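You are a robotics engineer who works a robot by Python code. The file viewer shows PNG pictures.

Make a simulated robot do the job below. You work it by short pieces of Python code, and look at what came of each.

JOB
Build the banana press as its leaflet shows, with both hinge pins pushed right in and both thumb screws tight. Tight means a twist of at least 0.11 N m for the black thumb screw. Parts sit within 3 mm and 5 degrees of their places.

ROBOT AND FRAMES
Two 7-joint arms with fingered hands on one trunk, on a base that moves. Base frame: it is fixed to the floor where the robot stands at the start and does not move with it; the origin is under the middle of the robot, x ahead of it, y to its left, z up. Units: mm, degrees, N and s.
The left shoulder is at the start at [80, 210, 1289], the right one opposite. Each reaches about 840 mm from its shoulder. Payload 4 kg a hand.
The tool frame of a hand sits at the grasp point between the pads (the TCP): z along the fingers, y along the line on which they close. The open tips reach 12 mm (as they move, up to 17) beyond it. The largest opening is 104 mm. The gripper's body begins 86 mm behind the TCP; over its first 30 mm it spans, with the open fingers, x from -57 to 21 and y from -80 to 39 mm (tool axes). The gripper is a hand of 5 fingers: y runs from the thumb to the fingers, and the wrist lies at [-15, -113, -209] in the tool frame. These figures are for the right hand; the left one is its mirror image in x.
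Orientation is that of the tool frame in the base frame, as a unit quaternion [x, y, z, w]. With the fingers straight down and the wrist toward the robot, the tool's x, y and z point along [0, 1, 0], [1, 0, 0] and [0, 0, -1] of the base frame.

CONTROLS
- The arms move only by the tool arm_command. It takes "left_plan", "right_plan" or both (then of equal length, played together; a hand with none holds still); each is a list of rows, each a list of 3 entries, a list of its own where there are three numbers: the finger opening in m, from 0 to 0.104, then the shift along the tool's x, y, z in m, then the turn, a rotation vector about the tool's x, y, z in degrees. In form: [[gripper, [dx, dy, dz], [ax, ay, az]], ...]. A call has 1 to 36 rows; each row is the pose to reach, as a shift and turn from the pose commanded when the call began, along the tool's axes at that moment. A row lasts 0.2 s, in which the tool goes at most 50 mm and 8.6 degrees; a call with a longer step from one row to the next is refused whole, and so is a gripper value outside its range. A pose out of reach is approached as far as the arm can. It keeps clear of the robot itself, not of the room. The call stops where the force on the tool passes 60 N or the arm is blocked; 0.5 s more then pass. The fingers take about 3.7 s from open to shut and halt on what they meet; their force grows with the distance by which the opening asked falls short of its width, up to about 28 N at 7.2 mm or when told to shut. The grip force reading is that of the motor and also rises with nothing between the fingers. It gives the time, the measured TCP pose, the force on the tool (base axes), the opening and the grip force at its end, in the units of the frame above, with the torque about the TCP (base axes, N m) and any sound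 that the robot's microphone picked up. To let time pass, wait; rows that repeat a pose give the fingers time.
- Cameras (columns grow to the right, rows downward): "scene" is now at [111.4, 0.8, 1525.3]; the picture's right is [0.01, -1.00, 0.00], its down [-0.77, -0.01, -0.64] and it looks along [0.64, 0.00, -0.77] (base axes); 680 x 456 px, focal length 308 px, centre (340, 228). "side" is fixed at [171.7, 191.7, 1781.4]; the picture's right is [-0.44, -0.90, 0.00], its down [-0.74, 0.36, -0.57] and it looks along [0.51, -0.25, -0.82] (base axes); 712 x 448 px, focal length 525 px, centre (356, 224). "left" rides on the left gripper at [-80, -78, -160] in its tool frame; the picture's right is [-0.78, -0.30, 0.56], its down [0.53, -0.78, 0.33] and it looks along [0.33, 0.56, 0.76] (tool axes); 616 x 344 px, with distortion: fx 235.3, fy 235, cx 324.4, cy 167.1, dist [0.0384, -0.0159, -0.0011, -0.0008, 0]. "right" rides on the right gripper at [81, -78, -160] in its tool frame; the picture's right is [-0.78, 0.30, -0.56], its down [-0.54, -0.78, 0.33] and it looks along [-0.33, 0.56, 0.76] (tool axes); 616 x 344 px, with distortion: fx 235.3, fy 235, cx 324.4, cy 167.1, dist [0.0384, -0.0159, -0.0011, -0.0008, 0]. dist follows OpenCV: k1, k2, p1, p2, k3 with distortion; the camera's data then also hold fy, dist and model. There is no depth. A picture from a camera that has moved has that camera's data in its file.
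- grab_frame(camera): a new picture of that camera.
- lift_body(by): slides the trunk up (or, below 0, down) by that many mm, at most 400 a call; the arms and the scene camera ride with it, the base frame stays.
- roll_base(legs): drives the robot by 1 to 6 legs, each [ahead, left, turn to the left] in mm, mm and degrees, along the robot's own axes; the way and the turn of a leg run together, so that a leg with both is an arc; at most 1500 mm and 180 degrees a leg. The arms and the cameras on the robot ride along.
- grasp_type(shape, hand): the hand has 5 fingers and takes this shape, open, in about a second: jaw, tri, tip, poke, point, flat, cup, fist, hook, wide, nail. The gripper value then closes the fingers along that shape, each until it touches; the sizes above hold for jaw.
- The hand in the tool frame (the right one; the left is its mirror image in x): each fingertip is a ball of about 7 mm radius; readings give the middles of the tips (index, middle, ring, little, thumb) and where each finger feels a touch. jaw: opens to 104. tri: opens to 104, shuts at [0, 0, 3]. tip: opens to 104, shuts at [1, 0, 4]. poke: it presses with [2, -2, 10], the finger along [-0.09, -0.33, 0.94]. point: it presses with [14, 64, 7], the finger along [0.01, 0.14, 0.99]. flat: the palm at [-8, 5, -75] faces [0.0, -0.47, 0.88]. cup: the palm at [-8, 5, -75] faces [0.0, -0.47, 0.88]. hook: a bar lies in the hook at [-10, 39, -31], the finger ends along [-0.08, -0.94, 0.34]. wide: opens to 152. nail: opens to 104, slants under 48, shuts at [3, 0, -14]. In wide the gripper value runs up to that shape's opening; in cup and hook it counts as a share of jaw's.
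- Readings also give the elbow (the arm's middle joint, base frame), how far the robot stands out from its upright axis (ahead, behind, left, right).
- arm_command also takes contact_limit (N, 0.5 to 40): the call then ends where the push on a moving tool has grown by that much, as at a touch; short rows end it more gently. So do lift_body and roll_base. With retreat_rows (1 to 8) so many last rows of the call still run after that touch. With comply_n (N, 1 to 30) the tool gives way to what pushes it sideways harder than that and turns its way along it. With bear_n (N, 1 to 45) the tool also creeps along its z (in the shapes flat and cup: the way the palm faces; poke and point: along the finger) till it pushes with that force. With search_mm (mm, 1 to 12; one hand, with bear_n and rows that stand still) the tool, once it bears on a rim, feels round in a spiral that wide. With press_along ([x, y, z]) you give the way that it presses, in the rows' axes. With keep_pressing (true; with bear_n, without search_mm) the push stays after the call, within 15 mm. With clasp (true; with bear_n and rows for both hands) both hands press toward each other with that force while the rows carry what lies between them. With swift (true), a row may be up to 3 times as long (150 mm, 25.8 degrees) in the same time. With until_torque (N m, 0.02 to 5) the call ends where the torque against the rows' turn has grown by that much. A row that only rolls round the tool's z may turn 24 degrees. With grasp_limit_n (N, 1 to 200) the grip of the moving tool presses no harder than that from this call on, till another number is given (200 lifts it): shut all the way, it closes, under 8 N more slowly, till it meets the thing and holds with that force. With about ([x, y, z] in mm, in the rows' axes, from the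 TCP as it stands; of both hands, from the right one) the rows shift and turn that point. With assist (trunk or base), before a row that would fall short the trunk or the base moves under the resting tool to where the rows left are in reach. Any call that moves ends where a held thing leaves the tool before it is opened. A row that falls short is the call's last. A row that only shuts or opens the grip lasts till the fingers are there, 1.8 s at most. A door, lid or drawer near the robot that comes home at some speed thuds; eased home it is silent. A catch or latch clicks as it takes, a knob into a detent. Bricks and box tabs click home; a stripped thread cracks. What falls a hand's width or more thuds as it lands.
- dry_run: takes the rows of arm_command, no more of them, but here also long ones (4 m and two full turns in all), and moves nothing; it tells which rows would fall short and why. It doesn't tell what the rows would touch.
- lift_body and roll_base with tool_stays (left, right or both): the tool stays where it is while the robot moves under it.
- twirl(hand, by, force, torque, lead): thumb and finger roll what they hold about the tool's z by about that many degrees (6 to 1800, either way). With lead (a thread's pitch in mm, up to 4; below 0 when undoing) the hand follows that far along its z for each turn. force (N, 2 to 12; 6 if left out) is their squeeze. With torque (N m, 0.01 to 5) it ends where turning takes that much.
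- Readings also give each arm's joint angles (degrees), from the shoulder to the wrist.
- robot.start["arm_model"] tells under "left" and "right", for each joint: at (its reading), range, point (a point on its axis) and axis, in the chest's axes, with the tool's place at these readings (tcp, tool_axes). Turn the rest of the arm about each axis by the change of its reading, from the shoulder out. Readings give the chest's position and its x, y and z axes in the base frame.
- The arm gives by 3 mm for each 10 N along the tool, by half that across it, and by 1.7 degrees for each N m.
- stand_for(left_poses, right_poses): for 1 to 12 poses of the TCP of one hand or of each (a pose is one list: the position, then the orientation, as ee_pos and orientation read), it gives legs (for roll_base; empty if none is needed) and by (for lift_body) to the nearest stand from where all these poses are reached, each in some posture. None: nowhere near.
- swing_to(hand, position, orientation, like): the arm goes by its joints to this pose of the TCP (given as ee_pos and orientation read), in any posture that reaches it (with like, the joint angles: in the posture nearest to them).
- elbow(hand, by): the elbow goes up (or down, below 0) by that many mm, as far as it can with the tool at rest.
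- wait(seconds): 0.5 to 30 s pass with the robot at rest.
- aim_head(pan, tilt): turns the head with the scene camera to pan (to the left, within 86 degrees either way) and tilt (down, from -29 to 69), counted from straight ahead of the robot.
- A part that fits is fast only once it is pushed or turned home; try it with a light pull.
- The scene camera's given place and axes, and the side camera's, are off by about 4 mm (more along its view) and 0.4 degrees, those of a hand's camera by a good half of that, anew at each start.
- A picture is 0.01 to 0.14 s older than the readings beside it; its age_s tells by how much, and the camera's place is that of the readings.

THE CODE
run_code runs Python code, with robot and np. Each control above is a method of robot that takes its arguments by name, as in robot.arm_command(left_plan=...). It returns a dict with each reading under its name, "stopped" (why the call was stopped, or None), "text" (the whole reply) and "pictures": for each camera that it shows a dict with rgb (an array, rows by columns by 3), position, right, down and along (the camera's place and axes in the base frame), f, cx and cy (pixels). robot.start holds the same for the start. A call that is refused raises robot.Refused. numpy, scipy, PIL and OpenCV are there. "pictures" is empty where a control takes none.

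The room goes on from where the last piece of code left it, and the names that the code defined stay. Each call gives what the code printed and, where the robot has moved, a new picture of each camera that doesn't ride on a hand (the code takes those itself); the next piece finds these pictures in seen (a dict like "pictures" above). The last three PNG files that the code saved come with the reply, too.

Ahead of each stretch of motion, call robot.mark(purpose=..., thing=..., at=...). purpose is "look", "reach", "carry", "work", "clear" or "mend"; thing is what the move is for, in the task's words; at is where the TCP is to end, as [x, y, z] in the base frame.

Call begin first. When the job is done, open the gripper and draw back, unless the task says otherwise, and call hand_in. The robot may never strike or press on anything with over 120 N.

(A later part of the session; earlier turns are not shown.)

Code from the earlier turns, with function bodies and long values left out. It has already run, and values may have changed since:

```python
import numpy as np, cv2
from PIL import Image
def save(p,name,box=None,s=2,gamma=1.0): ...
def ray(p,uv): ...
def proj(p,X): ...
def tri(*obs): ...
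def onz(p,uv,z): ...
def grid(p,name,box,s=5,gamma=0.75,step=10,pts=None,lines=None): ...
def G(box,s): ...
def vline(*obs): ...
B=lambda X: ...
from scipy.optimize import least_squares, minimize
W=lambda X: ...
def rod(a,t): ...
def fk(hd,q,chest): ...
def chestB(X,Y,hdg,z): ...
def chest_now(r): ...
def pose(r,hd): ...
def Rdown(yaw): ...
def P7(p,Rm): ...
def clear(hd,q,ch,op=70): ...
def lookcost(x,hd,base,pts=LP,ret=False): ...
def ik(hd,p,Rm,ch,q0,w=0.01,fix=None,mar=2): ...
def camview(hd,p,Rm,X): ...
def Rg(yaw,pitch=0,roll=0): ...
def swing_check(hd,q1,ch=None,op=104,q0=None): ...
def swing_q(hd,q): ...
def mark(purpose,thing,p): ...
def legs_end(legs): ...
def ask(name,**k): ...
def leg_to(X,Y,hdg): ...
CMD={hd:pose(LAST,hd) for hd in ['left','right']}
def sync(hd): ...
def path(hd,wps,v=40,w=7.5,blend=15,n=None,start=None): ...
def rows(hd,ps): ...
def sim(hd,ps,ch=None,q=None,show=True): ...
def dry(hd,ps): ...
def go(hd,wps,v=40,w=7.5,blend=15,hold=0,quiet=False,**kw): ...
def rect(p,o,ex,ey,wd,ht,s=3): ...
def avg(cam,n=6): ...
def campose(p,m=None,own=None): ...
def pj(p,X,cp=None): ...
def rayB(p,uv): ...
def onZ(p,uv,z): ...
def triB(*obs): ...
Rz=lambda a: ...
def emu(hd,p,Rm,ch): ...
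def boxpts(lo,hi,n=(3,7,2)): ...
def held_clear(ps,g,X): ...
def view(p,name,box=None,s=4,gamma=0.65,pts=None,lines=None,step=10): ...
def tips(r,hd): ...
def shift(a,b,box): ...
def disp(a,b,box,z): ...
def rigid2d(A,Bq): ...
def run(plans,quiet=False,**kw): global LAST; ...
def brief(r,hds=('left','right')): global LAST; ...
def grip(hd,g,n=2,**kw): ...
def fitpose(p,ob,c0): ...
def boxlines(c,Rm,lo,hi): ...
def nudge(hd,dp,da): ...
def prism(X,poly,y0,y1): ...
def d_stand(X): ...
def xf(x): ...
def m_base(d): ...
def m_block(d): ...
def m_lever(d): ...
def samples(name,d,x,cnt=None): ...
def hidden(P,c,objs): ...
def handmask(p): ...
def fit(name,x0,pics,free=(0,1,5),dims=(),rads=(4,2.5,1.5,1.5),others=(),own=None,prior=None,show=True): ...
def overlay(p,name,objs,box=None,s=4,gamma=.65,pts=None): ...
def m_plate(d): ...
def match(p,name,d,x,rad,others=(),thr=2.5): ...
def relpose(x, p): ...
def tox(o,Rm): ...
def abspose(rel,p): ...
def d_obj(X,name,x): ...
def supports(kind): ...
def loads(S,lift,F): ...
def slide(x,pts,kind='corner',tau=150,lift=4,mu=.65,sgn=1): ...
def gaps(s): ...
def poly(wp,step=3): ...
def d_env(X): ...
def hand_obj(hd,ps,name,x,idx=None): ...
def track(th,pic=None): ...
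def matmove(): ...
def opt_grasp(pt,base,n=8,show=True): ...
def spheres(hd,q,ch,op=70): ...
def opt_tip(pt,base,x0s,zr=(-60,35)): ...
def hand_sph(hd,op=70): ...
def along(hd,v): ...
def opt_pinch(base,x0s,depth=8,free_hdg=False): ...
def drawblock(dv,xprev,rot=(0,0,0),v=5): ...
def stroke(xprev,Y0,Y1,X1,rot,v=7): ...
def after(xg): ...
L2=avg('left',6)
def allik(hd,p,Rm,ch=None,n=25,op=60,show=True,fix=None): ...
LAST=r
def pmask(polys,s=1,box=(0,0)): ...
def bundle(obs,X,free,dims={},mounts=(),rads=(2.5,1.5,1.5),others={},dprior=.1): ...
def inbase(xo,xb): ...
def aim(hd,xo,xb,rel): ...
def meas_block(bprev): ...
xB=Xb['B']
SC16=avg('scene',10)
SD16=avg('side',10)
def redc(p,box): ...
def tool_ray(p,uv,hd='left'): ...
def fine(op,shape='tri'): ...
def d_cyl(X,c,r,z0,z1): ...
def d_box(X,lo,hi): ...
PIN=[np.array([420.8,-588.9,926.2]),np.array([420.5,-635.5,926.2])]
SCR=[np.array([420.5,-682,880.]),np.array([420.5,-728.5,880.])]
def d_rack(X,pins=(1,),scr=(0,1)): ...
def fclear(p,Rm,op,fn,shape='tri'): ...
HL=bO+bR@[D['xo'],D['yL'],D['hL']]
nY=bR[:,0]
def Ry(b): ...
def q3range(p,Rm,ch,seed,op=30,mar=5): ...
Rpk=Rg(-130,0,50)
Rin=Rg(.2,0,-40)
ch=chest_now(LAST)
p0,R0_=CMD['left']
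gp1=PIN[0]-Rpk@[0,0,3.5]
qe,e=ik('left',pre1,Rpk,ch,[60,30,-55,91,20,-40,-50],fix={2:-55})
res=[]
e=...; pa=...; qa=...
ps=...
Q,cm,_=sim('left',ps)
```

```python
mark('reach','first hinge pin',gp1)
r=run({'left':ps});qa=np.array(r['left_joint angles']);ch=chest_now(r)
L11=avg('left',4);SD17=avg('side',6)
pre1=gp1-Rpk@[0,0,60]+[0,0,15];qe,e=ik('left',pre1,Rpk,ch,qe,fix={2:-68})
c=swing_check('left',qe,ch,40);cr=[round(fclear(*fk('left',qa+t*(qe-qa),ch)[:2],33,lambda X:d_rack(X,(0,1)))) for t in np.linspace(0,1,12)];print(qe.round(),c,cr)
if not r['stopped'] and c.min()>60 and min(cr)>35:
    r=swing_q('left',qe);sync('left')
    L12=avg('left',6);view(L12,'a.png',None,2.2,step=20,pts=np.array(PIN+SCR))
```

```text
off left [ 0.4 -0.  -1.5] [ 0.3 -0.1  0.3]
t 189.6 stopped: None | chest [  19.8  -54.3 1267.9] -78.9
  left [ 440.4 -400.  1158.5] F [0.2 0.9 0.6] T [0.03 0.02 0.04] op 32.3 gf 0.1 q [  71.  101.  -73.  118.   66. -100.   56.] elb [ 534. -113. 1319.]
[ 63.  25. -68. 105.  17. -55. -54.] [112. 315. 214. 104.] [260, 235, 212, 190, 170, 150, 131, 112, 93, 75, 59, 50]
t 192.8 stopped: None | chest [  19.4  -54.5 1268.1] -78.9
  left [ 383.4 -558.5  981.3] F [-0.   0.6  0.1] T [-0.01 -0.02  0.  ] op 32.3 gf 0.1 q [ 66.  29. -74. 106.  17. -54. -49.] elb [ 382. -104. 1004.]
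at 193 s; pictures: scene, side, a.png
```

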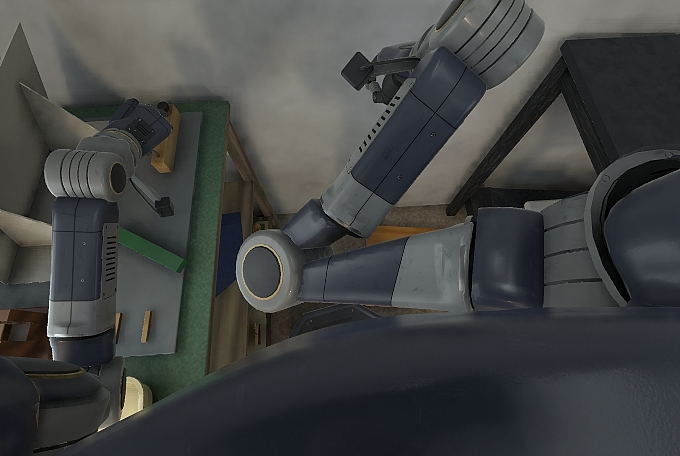

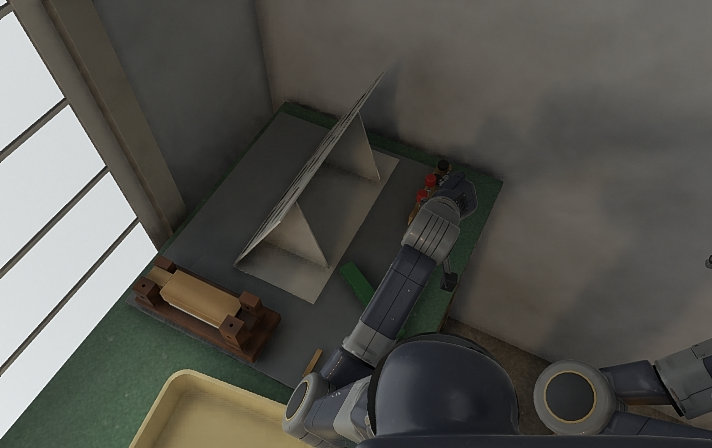

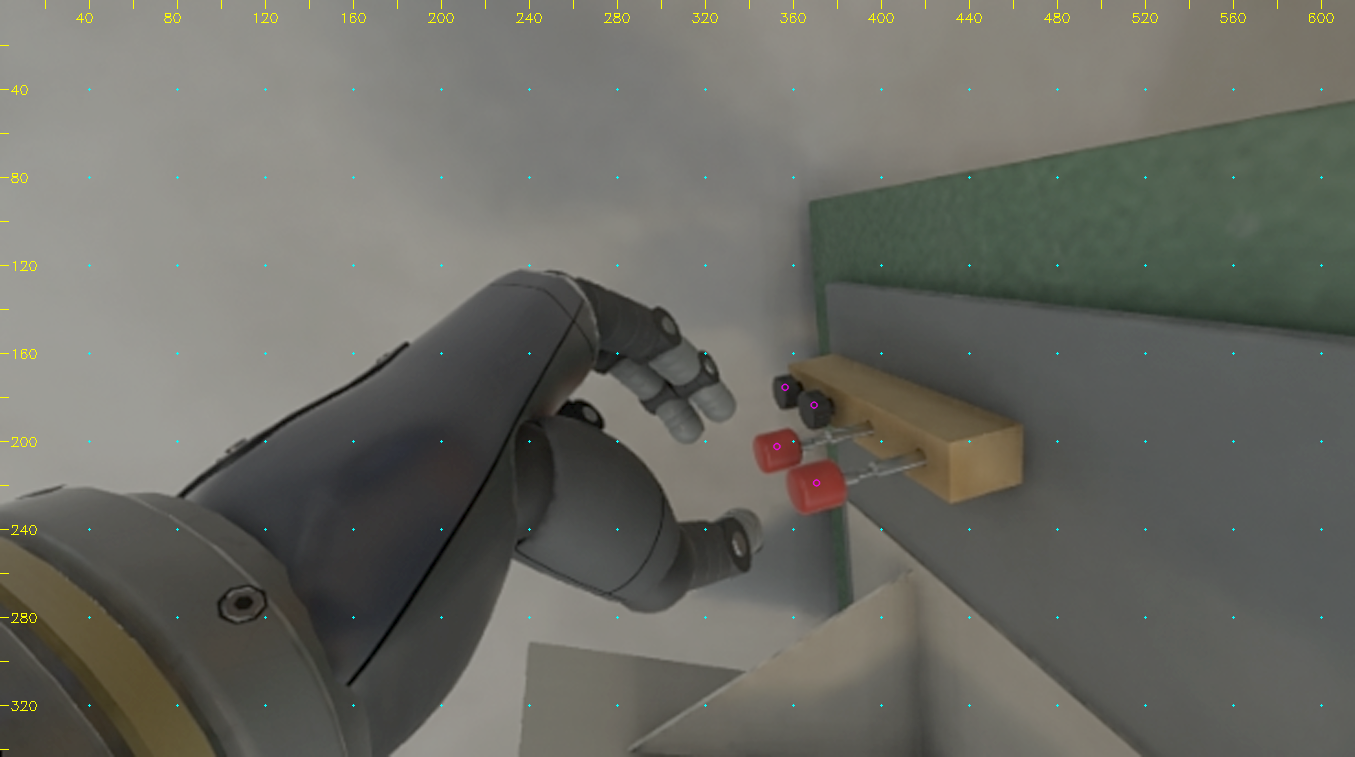

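```python
RD={'pin':{'R':10.7,'H':10.5,'b':2.0,'r':4.0,'L':85.,'c':3.,'rt':2.},'scr':{'R':12.,'H':6.,'b':1.5,'r':3.,'L':20.,'c':1.,'rt':2.}}
def prof(d):
    """profile (s,r): s along the axis from the head's centre toward the tip"""
    k=1-np.sqrt(.5);R_,H,b=d['R'],d['H'],d['b']
    return [np.array([[-H,R_-b],[-H+k*b,R_-k*b],[-H+b,R_],[H-b,R_],[H-k*b,R_-k*b],[H,R_-b]]),np.array([[H,d['r']],[H+d['L']-d['c'],d['r']],[H+d['L'],d['rt']]])]
NA=48
def revpts(d,o,a,ref):
    u=np.cross(a,ref);u/=np.linalg.norm(u);v=np.cross(a,u);ph=np.arange(NA)*2*np.pi/NA;rad=np.cos(ph)[:,None]*u+np.sin(ph)[:,None]*v
    return [(o+pr[:,0,None,None]*a+pr[:,1,None,None]*rad).reshape(-1,3) for pr in prof(d)]
def revsil(p,d,o,a,ref,step=1.5):
    out=[]
    for k,P in enumerate(revpts(d,o,a,ref)):
        uv=pj(p,P);h=cv2.convexHull(uv.astype(np.float32),returnPoints=False)[:,0];A=uv[h];Bn=np.roll(A,-1,0);Ls=np.linalg.norm(Bn-A,axis=1);cs=np.r_[0,np.cumsum(Ls)]
        s=np.arange(step/2,cs[-1],step);j=np.searchsorted(cs,s)-1;t=(s-cs[j])/Ls[j];T=(Bn-A)[j]/Ls[j,None];n=np.c_[T[:,1],-T[:,0]];q=A[j]+t[:,None]*(Bn-A)[j]
        n*=np.sign(((q-A.mean(0))*n).sum(1))[:,None];i0,i1=h[j],np.roll(h,-1)[j];X=P[i0]*(1-t[:,None])+P[i1]*t[:,None]
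        out.append(dict(k=k,i0=i0,i1=i1,t=t,uv=q,n=n,s=(X-o)@a,hull=A.astype(np.float32),X=X))
    return out
def edge(p,uv,n,rad,thr=2.5):
    if '_g' not in p: p['_g']=cv2.GaussianBlur(np.asarray(p['rgb']).astype(np.float32),(0,0),.6)
    s=np.arange(-rad-1,rad+1.01,.25);t=np.c_[n[:,1],-n[:,0]];q=(uv[:,None]+s[None,:,None]*n[:,None]).astype(np.float32)
    pr=sum(cv2.remap(p['_g'],q[...,0]+np.float32(k*t[:,0,None]),q[...,1]+np.float32(k*t[:,1,None]),cv2.INTER_CUBIC) for k in(-.7,0,.7))/3
    g=np.linalg.norm(pr[:,4:]-pr[:,:-4],axis=2);ss=s[2:-2]
    pk_=(g[:,1:-1]>=g[:,:-2])&(g[:,1:-1]>=g[:,2:]);sc_=np.where(pk_,g[:,1:-1],0)*np.exp(-(ss[1:-1]/(1.3*rad))**2);j=sc_.argmax(1)+1;ar=np.arange(len(uv))
    a,b,cc=g[ar,j-1],g[ar,j],g[ar,j+1];off=ss[j]+.125*(a-cc)/np.minimum(a-2*b+cc,-1e-6)
    return uv+off[:,None]*n,np.sqrt(np.minimum(b/15,1))*((sc_.max(1)>0)&(b>thr))
def revmatch(p,d,o,a,ref,rad,srange,mask):
    S=revsil(p,d,o,a,ref);out=[]
    for m in S:
        ok=np.ones(len(m['t']),bool)
        if m['k']==1: ok&=(m['s']>srange[0])&(m['s']<srange[1])&np.array([cv2.pointPolygonTest(S[0]['hull'],(float(u),float(v)),True)<-2 for u,v in m['uv']])
        for pl in mask: ok&=np.array([cv2.pointPolygonTest(np.array(pl,np.float32),(float(u),float(v)),False)<0 for u,v in m['uv']])
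        if ok.any():
            uv,w=edge(p,m['uv'][ok],m['n'][ok],rad);out.append((m['k'],m['i0'][ok],m['i1'][ok],m['t'][ok,None],np.where(w[:,None]>0,uv,m['uv'][ok]),m['n'][ok],w))
    return out
def revfit(name,o,a,obs,dims=(),so_=(5,5,5),sa=5,rads=(3,2,1.2,1.2),own=False,show=True):
    """obs: [(pic,(smin,smax),masks)]; so_: prior sigmas (vector) or whitening matrix"""
    d=RD[name];o=np.array(o,float);a=np.array(a,float);a/=np.linalg.norm(a);o0,a0=o.copy(),a.copy();ref=campose(obs[0][0])[0]-o
    u=np.cross(a,ref);u/=np.linalg.norm(u);v=np.cross(a,u);Wm=np.array(so_,float);Wm=np.diag(1/Wm) if Wm.ndim==1 else Wm;nd=len(dims);d0=np.array([d[k] for k in dims]);so=np.array([.6,.6,.6,.1,.1,.1])
    z=np.r_[np.zeros(5),d0,np.ravel([p.get('own',np.zeros(6)) for p,_,_ in obs]) if own else []]
    def un(z): aa=a0+np.radians(z[3])*u+np.radians(z[4])*v;dd=dict(d);dd.update(zip(dims,z[5:5+nd]));return o0+z[:3],aa/np.linalg.norm(aa),dd
    for rad in rads:
        M=[revmatch(p,d,o,a,ref,rad,sr,mk) for p,sr,mk in obs]
        def f(z):
            oo,aa,dd=un(z);P=revpts(dd,oo,aa,ref);e=[]
            for j,((p,_,_),ms) in enumerate(zip(obs,M)):
                cp=campose(p,None,z[5+nd+6*j:11+nd+6*j] if own else None)
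                for k,i0,i1,t,uv,n,w in ms: e.append(((pj(p,P[k][i0]*(1-t)+P[k][i1]*t,cp)-uv)*n).sum(1)*w)
            e=np.concatenate(e);e=np.sign(e)*np.sqrt(np.log1p((e/.4)**2))*.8
            return np.r_[e,Wm@z[:3],z[3:5]/sa,(z[5:5+nd]-d0)*.3,(z[5+nd:].reshape(-1,6)/so).ravel()]
        s=least_squares(f,z,max_nfev=12);z=s.x;o,a,dd=un(z);d.update(dd)
        if own:
            for j,(p,_,_) in enumerate(obs): p['own']=z[5+nd+6*j:11+nd+6*j]
    if show:
        sg=np.sqrt(np.diag(np.linalg.pinv(s.jac.T@s.jac)));m=sum(len(x[1]) for ms in M for x in ms)
        print(name,o.round(2),a.round(4),'+-',sg[:5].round(2),'n',m,'rms',np.sqrt(np.mean(s.fun[:m]**2)).round(2),{k:(round(float(d[k]),2),round(float(sg[5+j]),2)) for j,k in enumerate(dims)})
    return o,a
def revdraw(p,fn,items,box,s,gamma=.55,objs=(),pts=None):
    overlay(p,fn,list(objs),box,s,gamma,pts=pts);im=np.array(Image.open(fn));bx=[max(int(box[0]),0),max(int(box[1]),0)]
    for name,o,a in items:
        for m in revsil(p,RD[name],o,a,campose(p)[0]-o):
            for u,v in m['uv']: cv2.circle(im,(int(((u-bx[0]+.5)*s-.5)*16),int(((v-bx[1]+.5)*s-.5)*16)),14,(255,255,0),-1,cv2.LINE_AA,4)
    Image.fromarray(im).save(fn)
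dn=np.array([0,0,-1.])
o1,a1=revfit('pin',PIN[0],dn,[(L12,(28,56),[]),(L2,(0,0),[[[285,160],[310,160],[305,175],[288,178]]]),(SD16,(0,0),[]),(SC16,(0,0),[])],dims=('R','H','r'),own=True,sa=1.5)
print([p['own'].round(2) for p in (L12,L2,SD16,SC16)])
revdraw(L12,'a.png',[('pin',o1,a1)],(295,160,445,260),9,pts=tips(LAST,'left')[[0,1,4]]);view(L11,'b.png',None,2,pts=np.array(PIN));print(LAST['left_fingertips'])
```

```text
pin [ 421.19 -588.01  927.08] [-0.002 -0.017 -1.   ] +- [1.03 1.32 1.12 0.23 1.28] n 161 rms 0.44 {'R': (10.72, 0.12), 'H': (10.52, 0.17), 'r': (3.64, 0.12)}
[array([ 0.03, -0.45,  0.18,  0.06,  0.  , -0.01]), array([-0.49,  0.08, -0.07, -0.02, -0.1 ,  0.  ]), array([-0.05,  0.14,  0.02, -0.07, -0.03,  0.01]), array([ 0.03,  0.1 ,  0.02, -0.04,  0.01, -0.02])]
[[-7.8, 23.4, 3.7], [9.4, 23.3, 3.9], [24.7, -7.0, -55.9], [36.9, -8.3, -62.2], [-0.2, -24.7, 3.1]]
at 193 s; pictures: a.png, b.png
```

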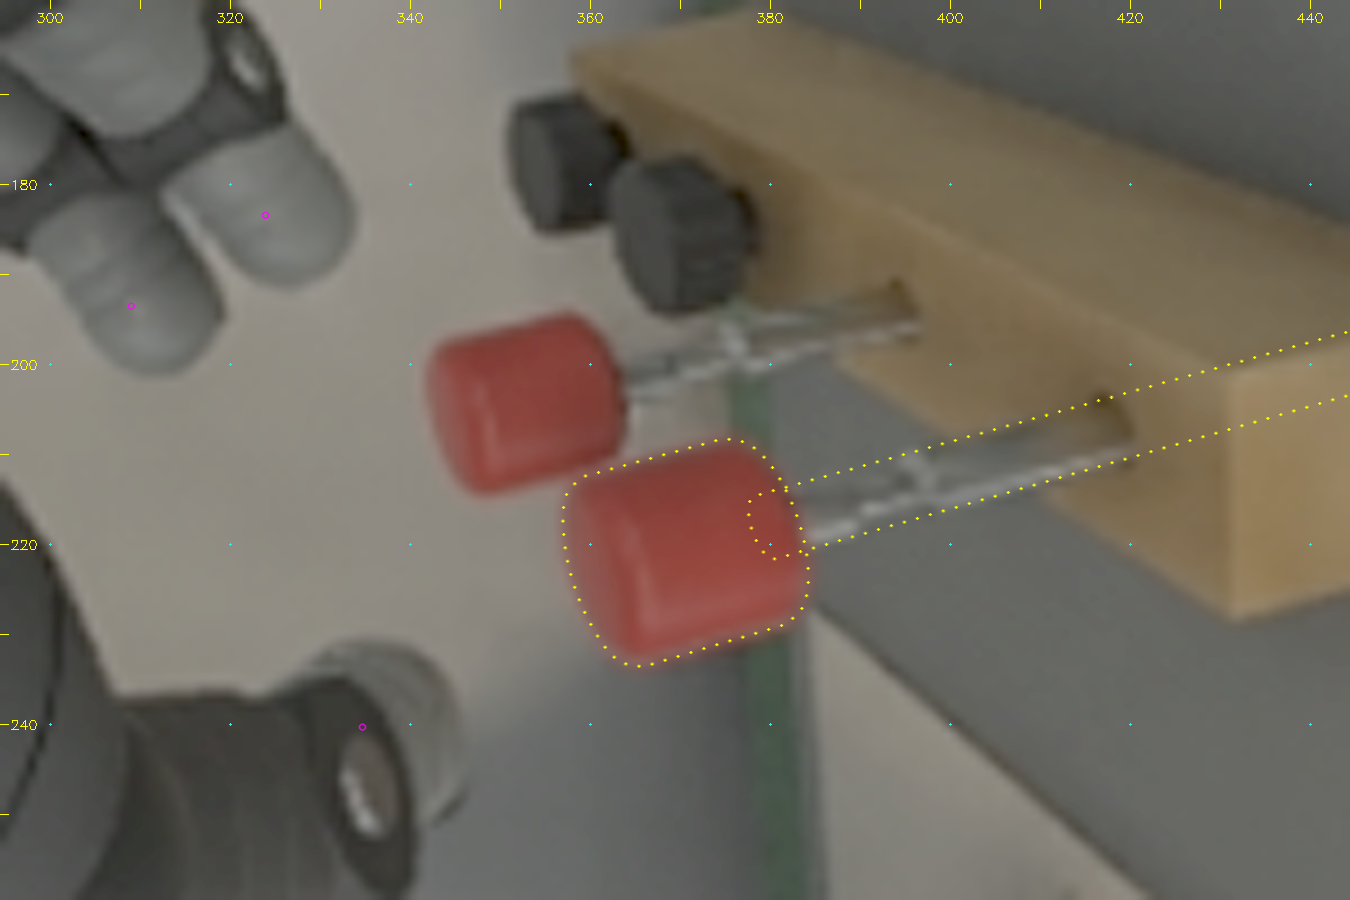

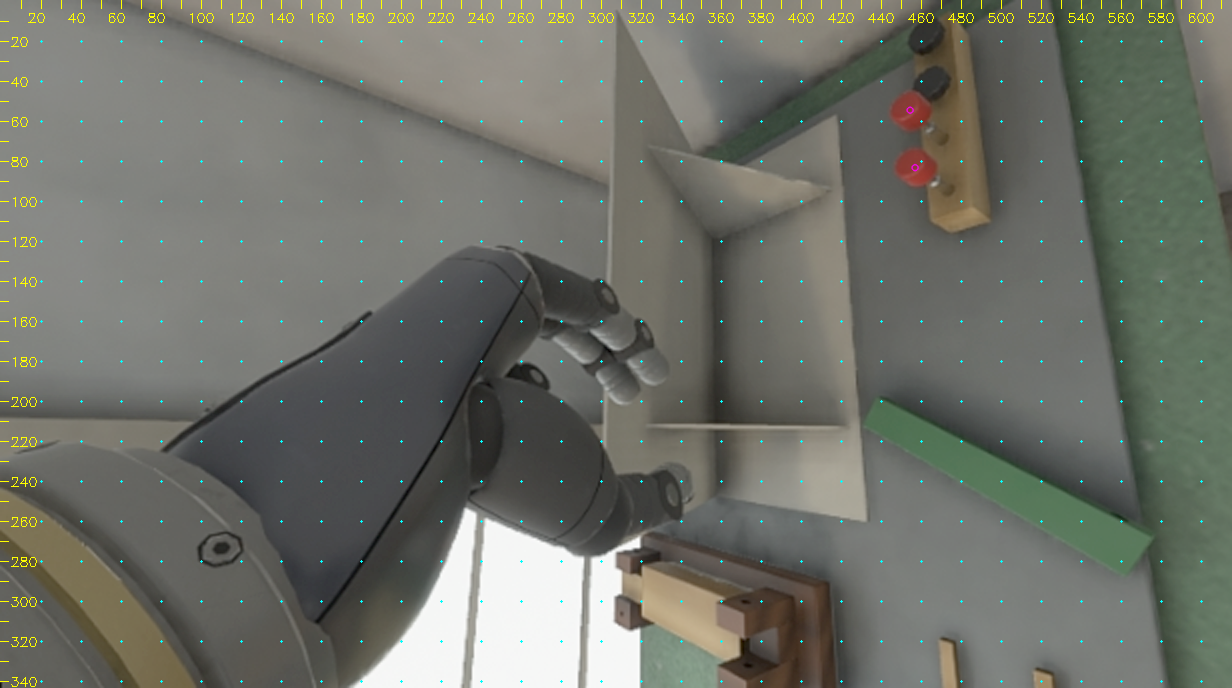

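```python
ob1=[(L12,(28,56),[]),(L2,(0,0),[[[285,160],[310,160],[305,175],[288,178]]]),(SD16,(0,0),[]),(SC16,(0,0),[]),(L11,(30,56),[])]
o1,a1=revfit('pin',o1,dn,ob1,dims=('R','H','r'),own=True,sa=1.5)
GC=np.array([0,-.3,3.3]);gp1=o1-Rpk@GC
r=go('left',[(gp1-Rpk@[0,0,28],Rpk),(gp1,Rpk)],v=14,blend=8,hold=1)
L13=avg('left',6)
TH_=[[295,228],[338,228],[350,240],[345,265],[295,275]];FI_=[[290,165],[330,165],[337,185],[330,195],[315,205],[295,200]]
o1b,a1b=revfit('pin',o1,a1,[(L13,(28,56),[TH_,FI_])]+ob1,dims=('R','H','r'),own=True,sa=1.5)
def intool(p,X,hd='left',vec=False):
    c,Rc=campose(p);c0,Rc0=campose(p,None,np.zeros(6));t,Rm=pose(p['rd'],hd)
    return Rm.T@Rc0@Rc.T@X if vec else Rm.T@(c0+Rc0@Rc.T@(X-c)-t)
print(intool(L13,o1b).round(2),intool(L13,a1b,vec=True).round(3),L13['own'].round(2))
revdraw(L13,'a.png',[('pin',o1b,a1b)],(285,155,435,265),9,pts=tips(LAST,'left')[[0,1,4]])
```

```text
pin [ 420.68 -587.76  927.32] [-0.003 -0.015 -1.   ] +- [0.82 1.03 1.05 0.21 1.12] n 211 rms 0.42 {'R': (10.7, 0.1), 'H': (10.51, 0.15), 'r': (3.66, 0.12)}
  off left [0.2 0.1 1.5] [-0.2 -0.3 -0.2]
t 194.4 stopped: None | chest [  19.5  -54.5 1268.1] -78.9
  left [ 418.8 -586.3  930.9] F [ 0.1 -0.5  0.2] T [-0.02 -0.03  0.06] op 32.3 gf 0.0 q [ 65.  31. -74.  92.  22. -41. -54.] elb [ 390. -110. 1008.]
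pin [ 420.77 -588.16  926.82] [ 0.003 -0.025 -1.   ] +- [0.62 0.86 0.67 0.16 0.97] n 308 rms 0.43 {'R': (10.69, 0.08), 'H': (10.48, 0.11), 'r': (3.58, 0.08)}
[-1.69  0.48  4.83] [-0.757  0.018  0.653] [-0.15  0.27 -0.18 -0.03 -0.01  0.  ]
at 194 s; pictures: scene, side, a.png
```

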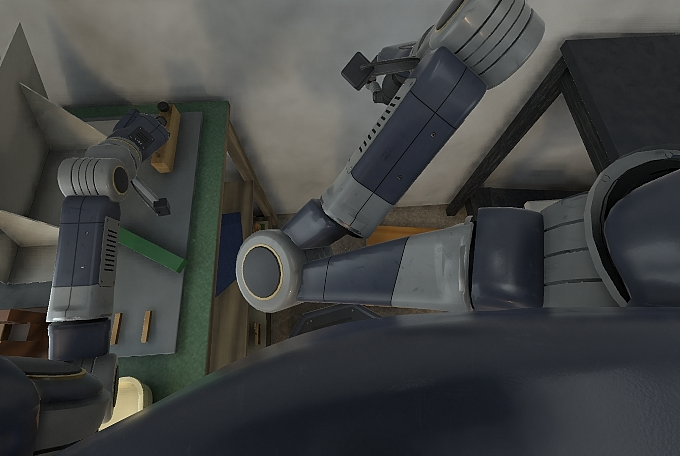

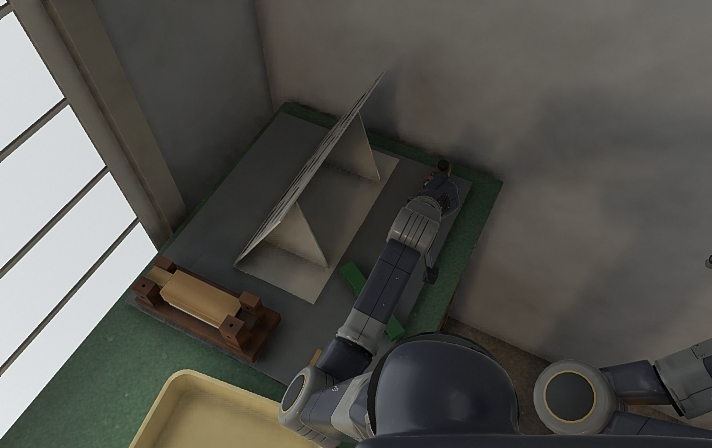

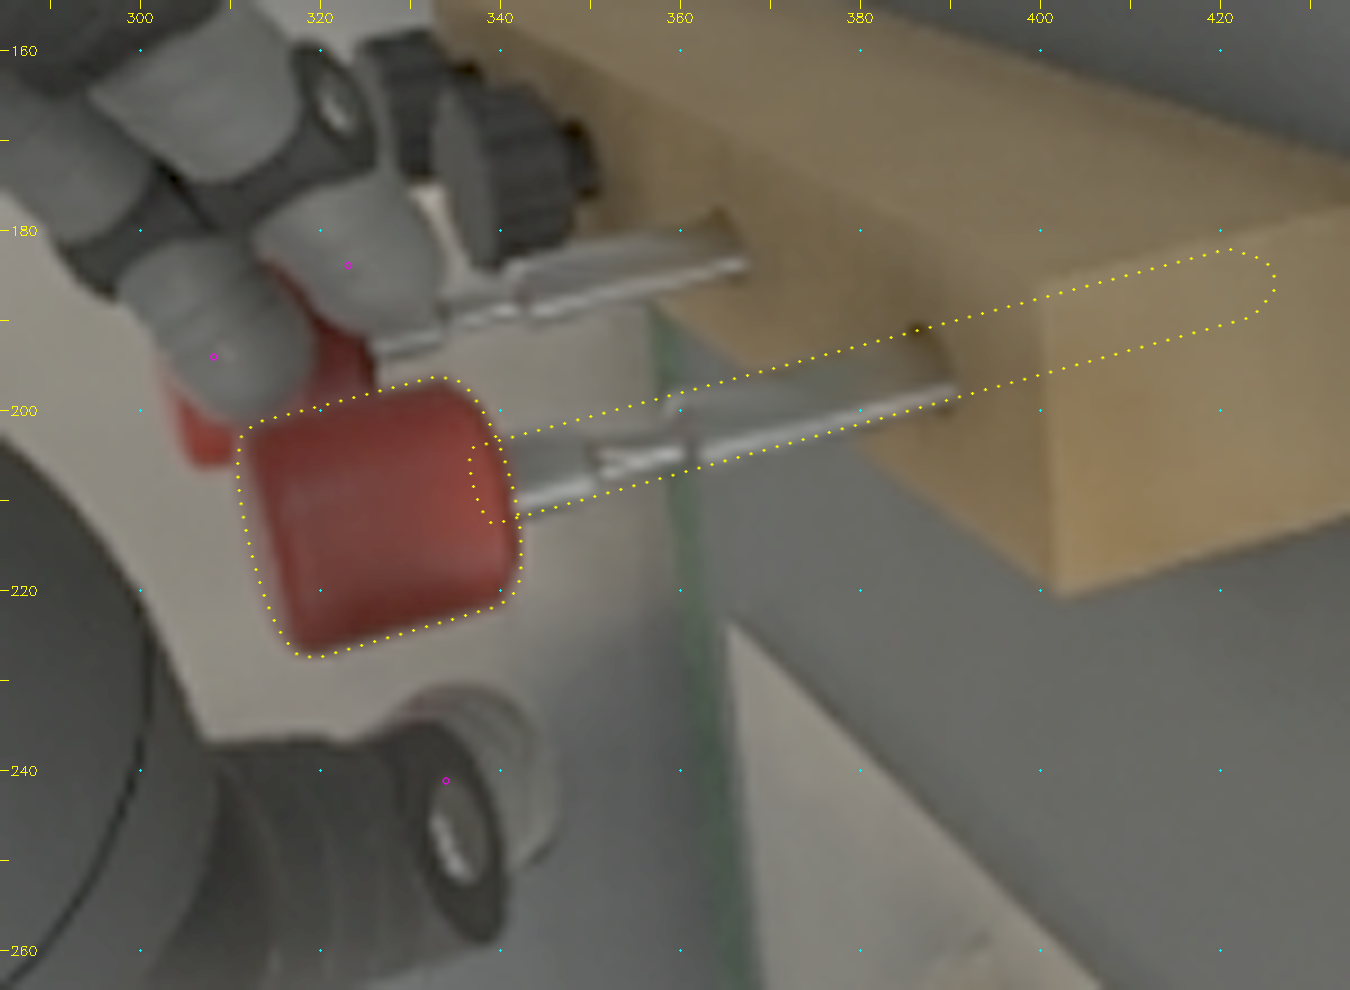

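```python
gp1=CMD['left'][0]+Rpk@(intool(L13,o1b)-[0.2,-.2,3.6])
r=run({'left':[(gp1,Rpk,28),(gp1,Rpk,0),(gp1,Rpk,0),(gp1,Rpk,0)]},grasp_limit_n=14);print(r['left_fingertips'])
L14=avg('left',6)
TH_=[[295,222],[322,218],[340,216],[350,232],[345,265],[295,275]];FI_=[[290,165],[330,165],[338,190],[334,202],[318,212],[295,212]]
o1c,a1c=revfit('pin',o1b,a1b,[(L14,(28,56),[TH_,FI_])],so_=(1,1,1),sa=1.5)
print(intool(L14,o1c).round(2),intool(L14,a1c,vec=True).round(3))
revdraw(L14,'a.png',[('pin',o1c,a1c)],(285,155,435,265),9,pts=tips(LAST,'left')[[0,1,4]])
```

```text
off left [-0.2  1.1  1.4] [-0.2 -0.3 -0.2]
t 196.5 stopped: None | chest [  19.5  -54.5 1268.1] -78.9
  left [ 417.7 -585.6  928.6] F [0.5 0.2 0.1] T [ 0.05 -0.01  0.02] op 15.4 gf 10.0 q [ 65.  31. -74.  92.  22. -41. -54.] elb [ 388. -106. 1004.]
   left_mean force : [0.47 0.15 0.19]
   left_touch : [[-6.1, 9.0, 4.2], [8.3, 8.8, 2.8], None, None, [0.8, -11.5, 4.4]]
[[-8.2, 13.1, 5.3], [9.1, 13.4, 3.5], [24.6, -7.2, -62.7], [36.3, -7.6, -67.6], [0.5, -17.6, 3.0]]
pin [ 421.55 -587.48  925.62] [-0.012 -0.029 -1.   ] +- [0.52 0.85 0.23 0.52 1.04] n 56 rms 0.47 {}
[ 0.36 -1.04  5.1 ] [-0.763  0.031  0.646]
at 197 s; pictures: scene, side, a.png
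```

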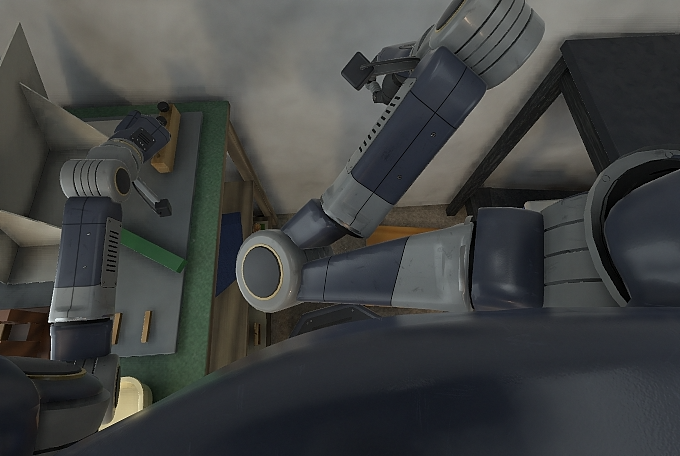

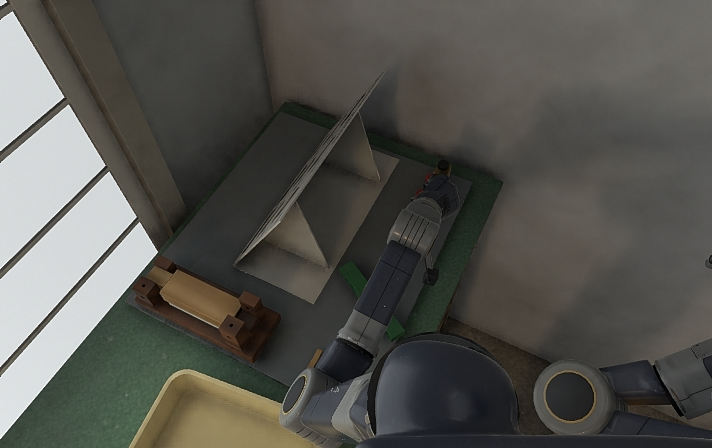

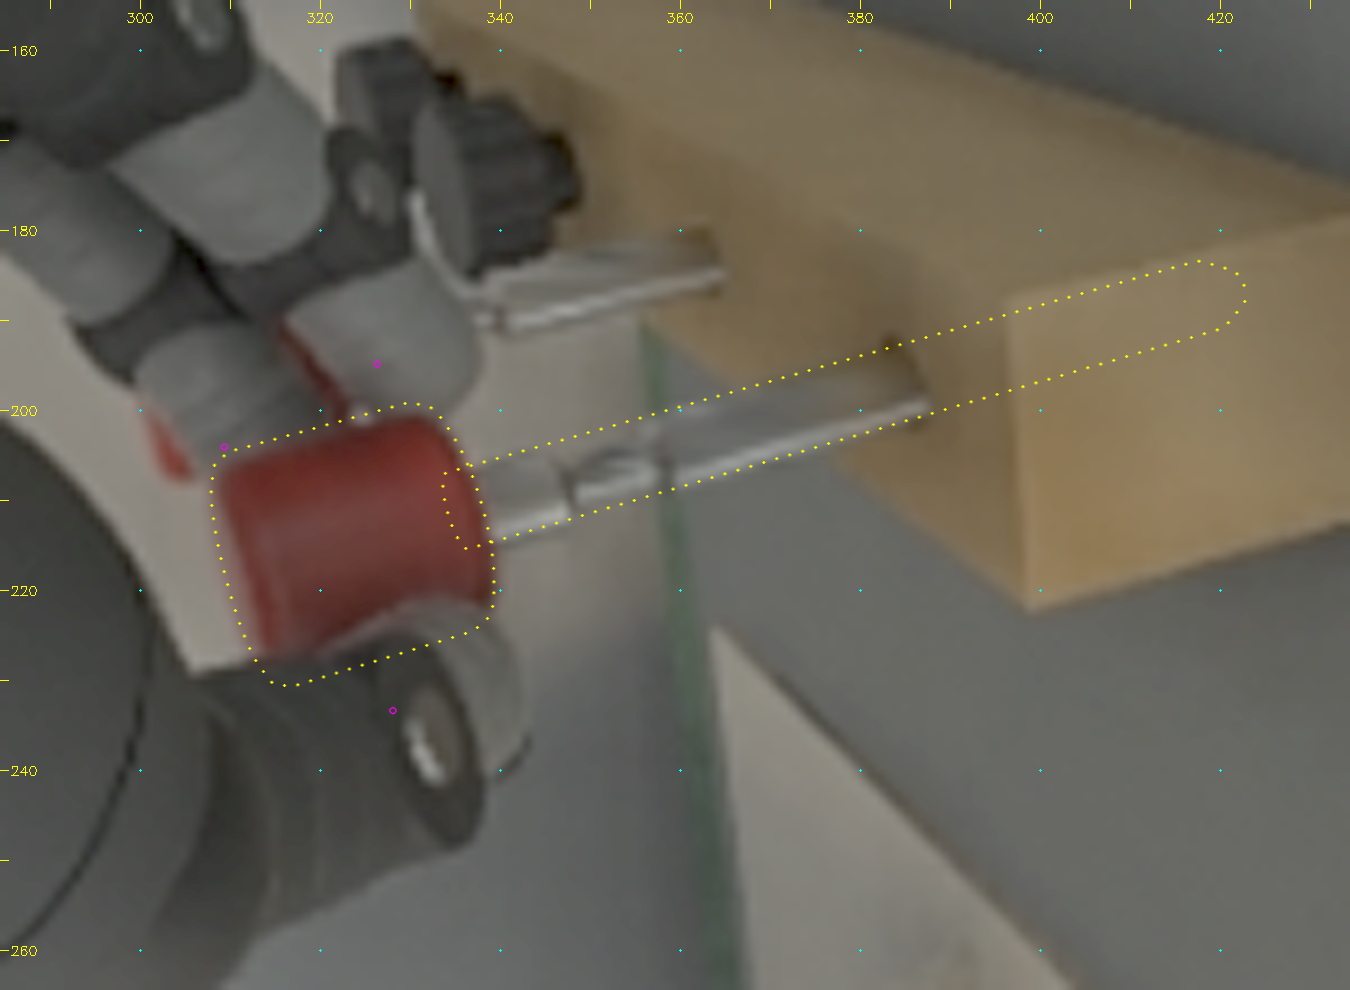

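```python
mark('carry','first hinge pin',HL+nY*100)
p=CMD['left'][0]
r=go('left',[(p+[0,0.8,58],Rpk)],v=7,hold=1);print(r['left_fingertips'])
L15=avg('left',6);SD18=avg('side',8);SC18=avg('scene',8)
view(L15,'a.png',(285,155,445,265),8.5,gamma=.55)
view(SD18,'b.png',(395,150,465,240),11,step=5,gamma=.55)
```

```text
off left [-1.4  1.   0.3] [-0.2 -0.3 -0.2]
t 198.8 stopped: None | chest [  19.6  -54.6 1268.1] -78.9
  left [ 416.5 -585.   985.5] F [-0.1 -0.1 -0.3] T [ 0.   -0.03  0.05] op 14.5 gf 9.5 q [ 62.  36. -70.  98.  24. -50. -50.] elb [ 410. -119. 1020.]
   left_touch : [[-6.1, 8.0, 5.5], [8.1, 8.2, 4.9], None, None, [1.2, -11.7, 3.3]]
[[-8.2, 13.1, 5.3], [9.1, 13.4, 3.5], [25.1, -3.9, -66.0], [37.2, -6.2, -70.8], [0.5, -17.6, 3.0]]
at 199 s; pictures: scene, side, a.png, b.png
```

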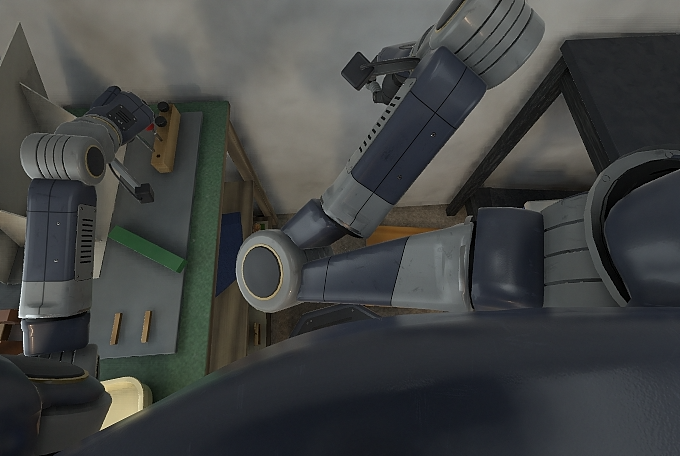

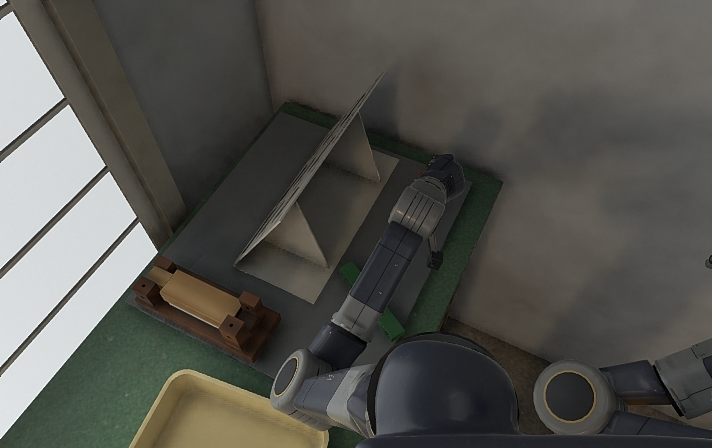

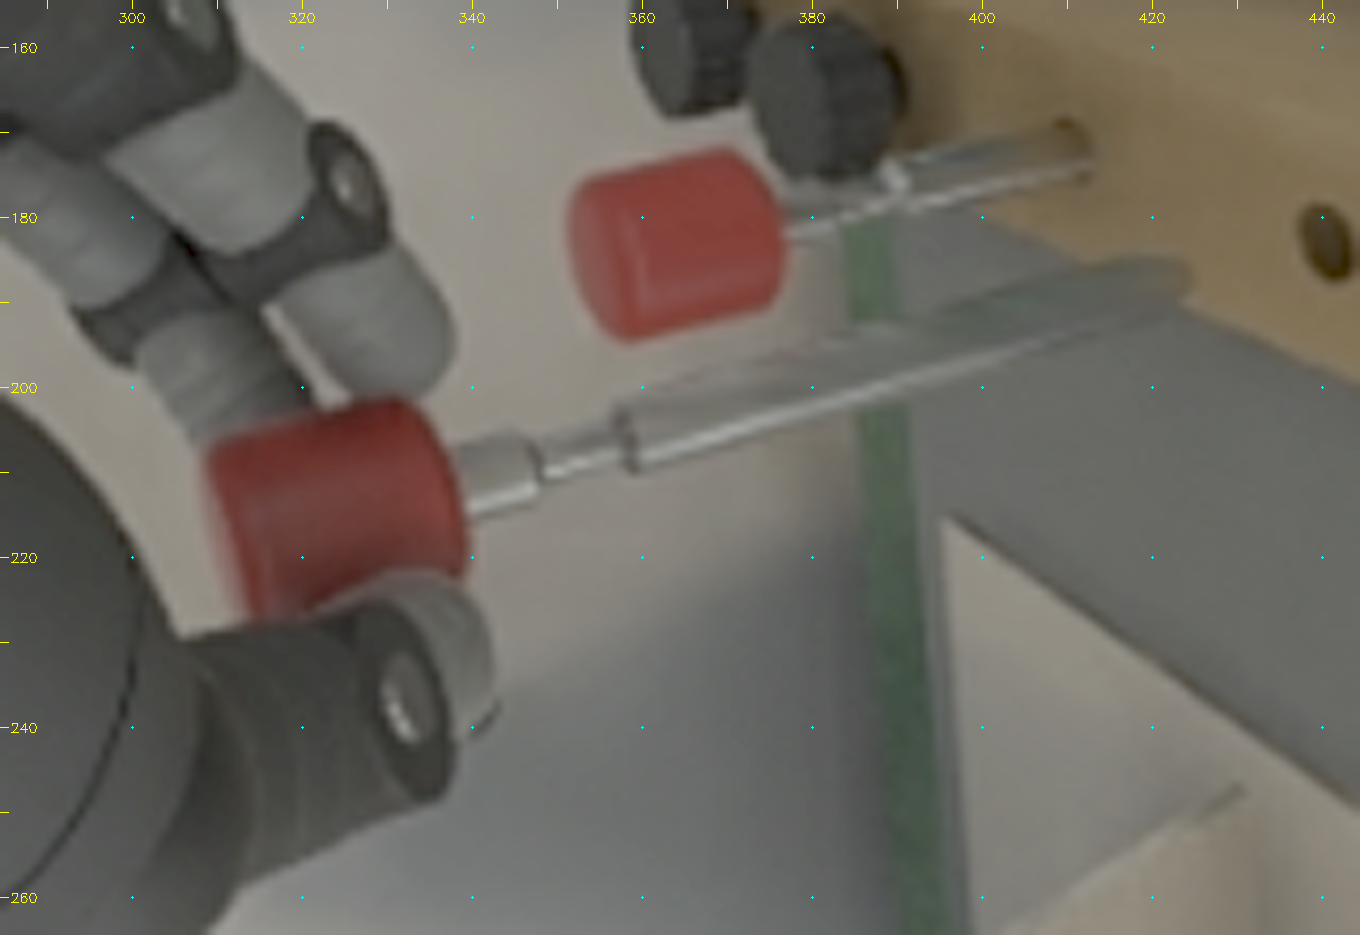

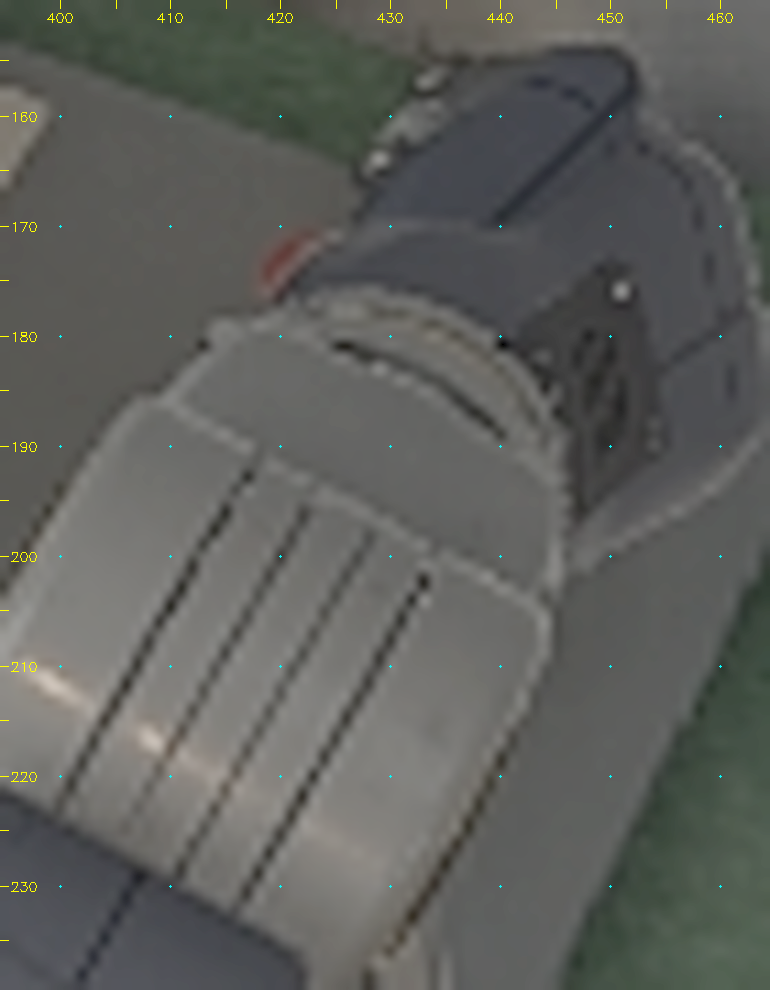

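```python
RD['pin'].update(c=8.,rt=2.,L=86.)
TH_=[[295,227],[318,226],[328,220],[342,220],[350,232],[345,265],[295,275]]
def fromtool(p,X,hd='left',vec=False):
    t,Rm=pose(p['rd'],hd);return Rm@X if vec else t+Rm@X
hT,aT=np.array([0.5,-1.5,4.3]),np.array([-0.760,0.028,0.649])
o,a=revfit('pin',fromtool(L15,hT),fromtool(L15,aT,vec=True),[(L15,(32,100),[TH_])],dims=('L','r','c','rt'),so_=(.5,.5,.5),sa=.5)
hT,aT=intool(L15,o),intool(L15,a,vec=True);print(hT,aT)
revdraw(L15,'a.png',[('pin',o,a)],(285,155,445,265),8.5)
ch=chest_now(LAST)
psA=path('left',[(np.array([405,-550,1020.]),Rg(-125,0,45)),(np.array([370,-425,1040.]),Rg(-100,0,25))],v=36,w=7,blend=25);Q,cm,_=sim('left',psA)
tipT=hT+aT*96
for h in range(-79,-40,6):
    c=chestB(19.5,-54.5,h,1268);p,Rm,P=fk('left',Q[-1],c);print(h,p.round(),clear('left',Q[-1],c,20).min(0).round(),d_env(p+Rm@tipT).round(),clear('right',LAST['right_joint angles'],c).min(0).round())
c=chestB(19.5,-54.5,-45,1268);p,Rm,P=fk('left',Q[-1],c)
psB=path('left',[(np.array([650,-70,1010.]),Rg(-30,0,-12)),(np.array([790,-50,930.]),Rg(-3,0,-37)),(HL+nY*112+[0,0,4],Rin)],v=36,w=7,blend=25,start=(p,Rm));Q2,cm,_=sim('left',psB,c,Q[-1])
for q,pp in zip(Q2[::2],psB[::2]): t=pp[0]+pp[1]@tipT;print(pp[0].round(),q.round(),t.round(),d_obj(t,'base',xB).round(),fk('left',q,c)[2][3].round())
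```

```text
pin [ 421.01 -585.94  984.28] [-0.004 -0.032 -1.   ] +- [0.27 0.45 0.16 0.17 0.48] n 140 rms 0.47 {'L': (85.42, 1.04), 'r': (2.86, 0.06), 'c': (7.69, 1.73), 'rt': (1.13, 0.6)}
[ 1.645 -2.133  3.891] [-0.758  0.028  0.651]
sim rows 7 err 0.1 clear(stand,wall,rwall,bench) [146. 444. 204. 116.] q end [ 61.  31. -60. 128.  17. -99. -14.]
-79 [ 369. -426. 1041.] [169. 469. 329. 117.] [[228. 568. 388. 121.]] [432. 766. 256. 299.]
-73 [ 406. -388. 1041.] [131. 464. 367. 117.] [[193. 532. 422. 121.]] [415. 749. 251. 289.]
-67 [ 439. -345. 1041.] [ 97. 432. 409. 117.] [[168. 499. 461. 121.]] [400. 733. 252. 280.]
-61 [ 467. -300. 1041.] [ 67. 403. 452. 117.] [[160. 472. 503. 121.]] [387. 718. 258. 272.]
-55 [ 490. -252. 1041.] [ 62. 385. 499. 117.] [[172. 453. 547. 121.]] [376. 705. 265. 265.]
-49 [ 508. -201. 1041.] [ 77. 372. 548. 117.] [[183. 440. 594. 121.]] [357. 692. 274. 259.]
-43 [ 521. -149. 1041.] [119. 359. 600. 117.] [[205. 426. 642. 121.]] [310. 645. 288. 254.]
sim rows 15 err 0.1 clear(stand,wall,rwall,bench) [112.  62. 592.  44.] q end [ 62.  40. -21.  52.  53. -53.  -0.]
[ 526. -160. 1039.] [ 62.  31. -58. 127.  19. -98. -13.] [ 491. -180.  950.] [98.] [ 356.   98. 1006.]
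[ 562. -135. 1031.] [ 66.  31. -50. 121.  26. -96. -11.] [ 520. -170.  950.] [70.] [ 350.  105. 1004.]
[ 597. -109. 1022.] [ 69.  32. -43. 113.  33. -94.  -8.] [ 552. -160.  953.] [40.] [ 352.  111. 1007.]
[ 632.  -83. 1014.] [ 70.  35. -37. 103.  38. -92.  -4.] [ 589. -149.  957.] [27.] [ 361.  116. 1013.]
[676. -66. 995.] [ 70.  36. -32.  92.  42. -86.  -1.] [ 640. -146.  952.] [31.] [ 366.  117. 1016.]
[728. -59. 965.] [ 68.  37. -28.  79.  44. -74.   2.] [ 706. -149.  937.] [77.] [ 371.  112. 1017.]
[780. -52. 934.] [ 65.  39. -24.  64.  49. -63.   4.] [ 772. -148.  921.] [24.] [ 385.  105. 1024.]
[805. -51. 893.] [ 62.  40. -21.  52.  53. -53.  -0.] [ 805. -148.  888.] [15.] [ 390.   97. 1026.]
at 199 s; pictures: a.png
```

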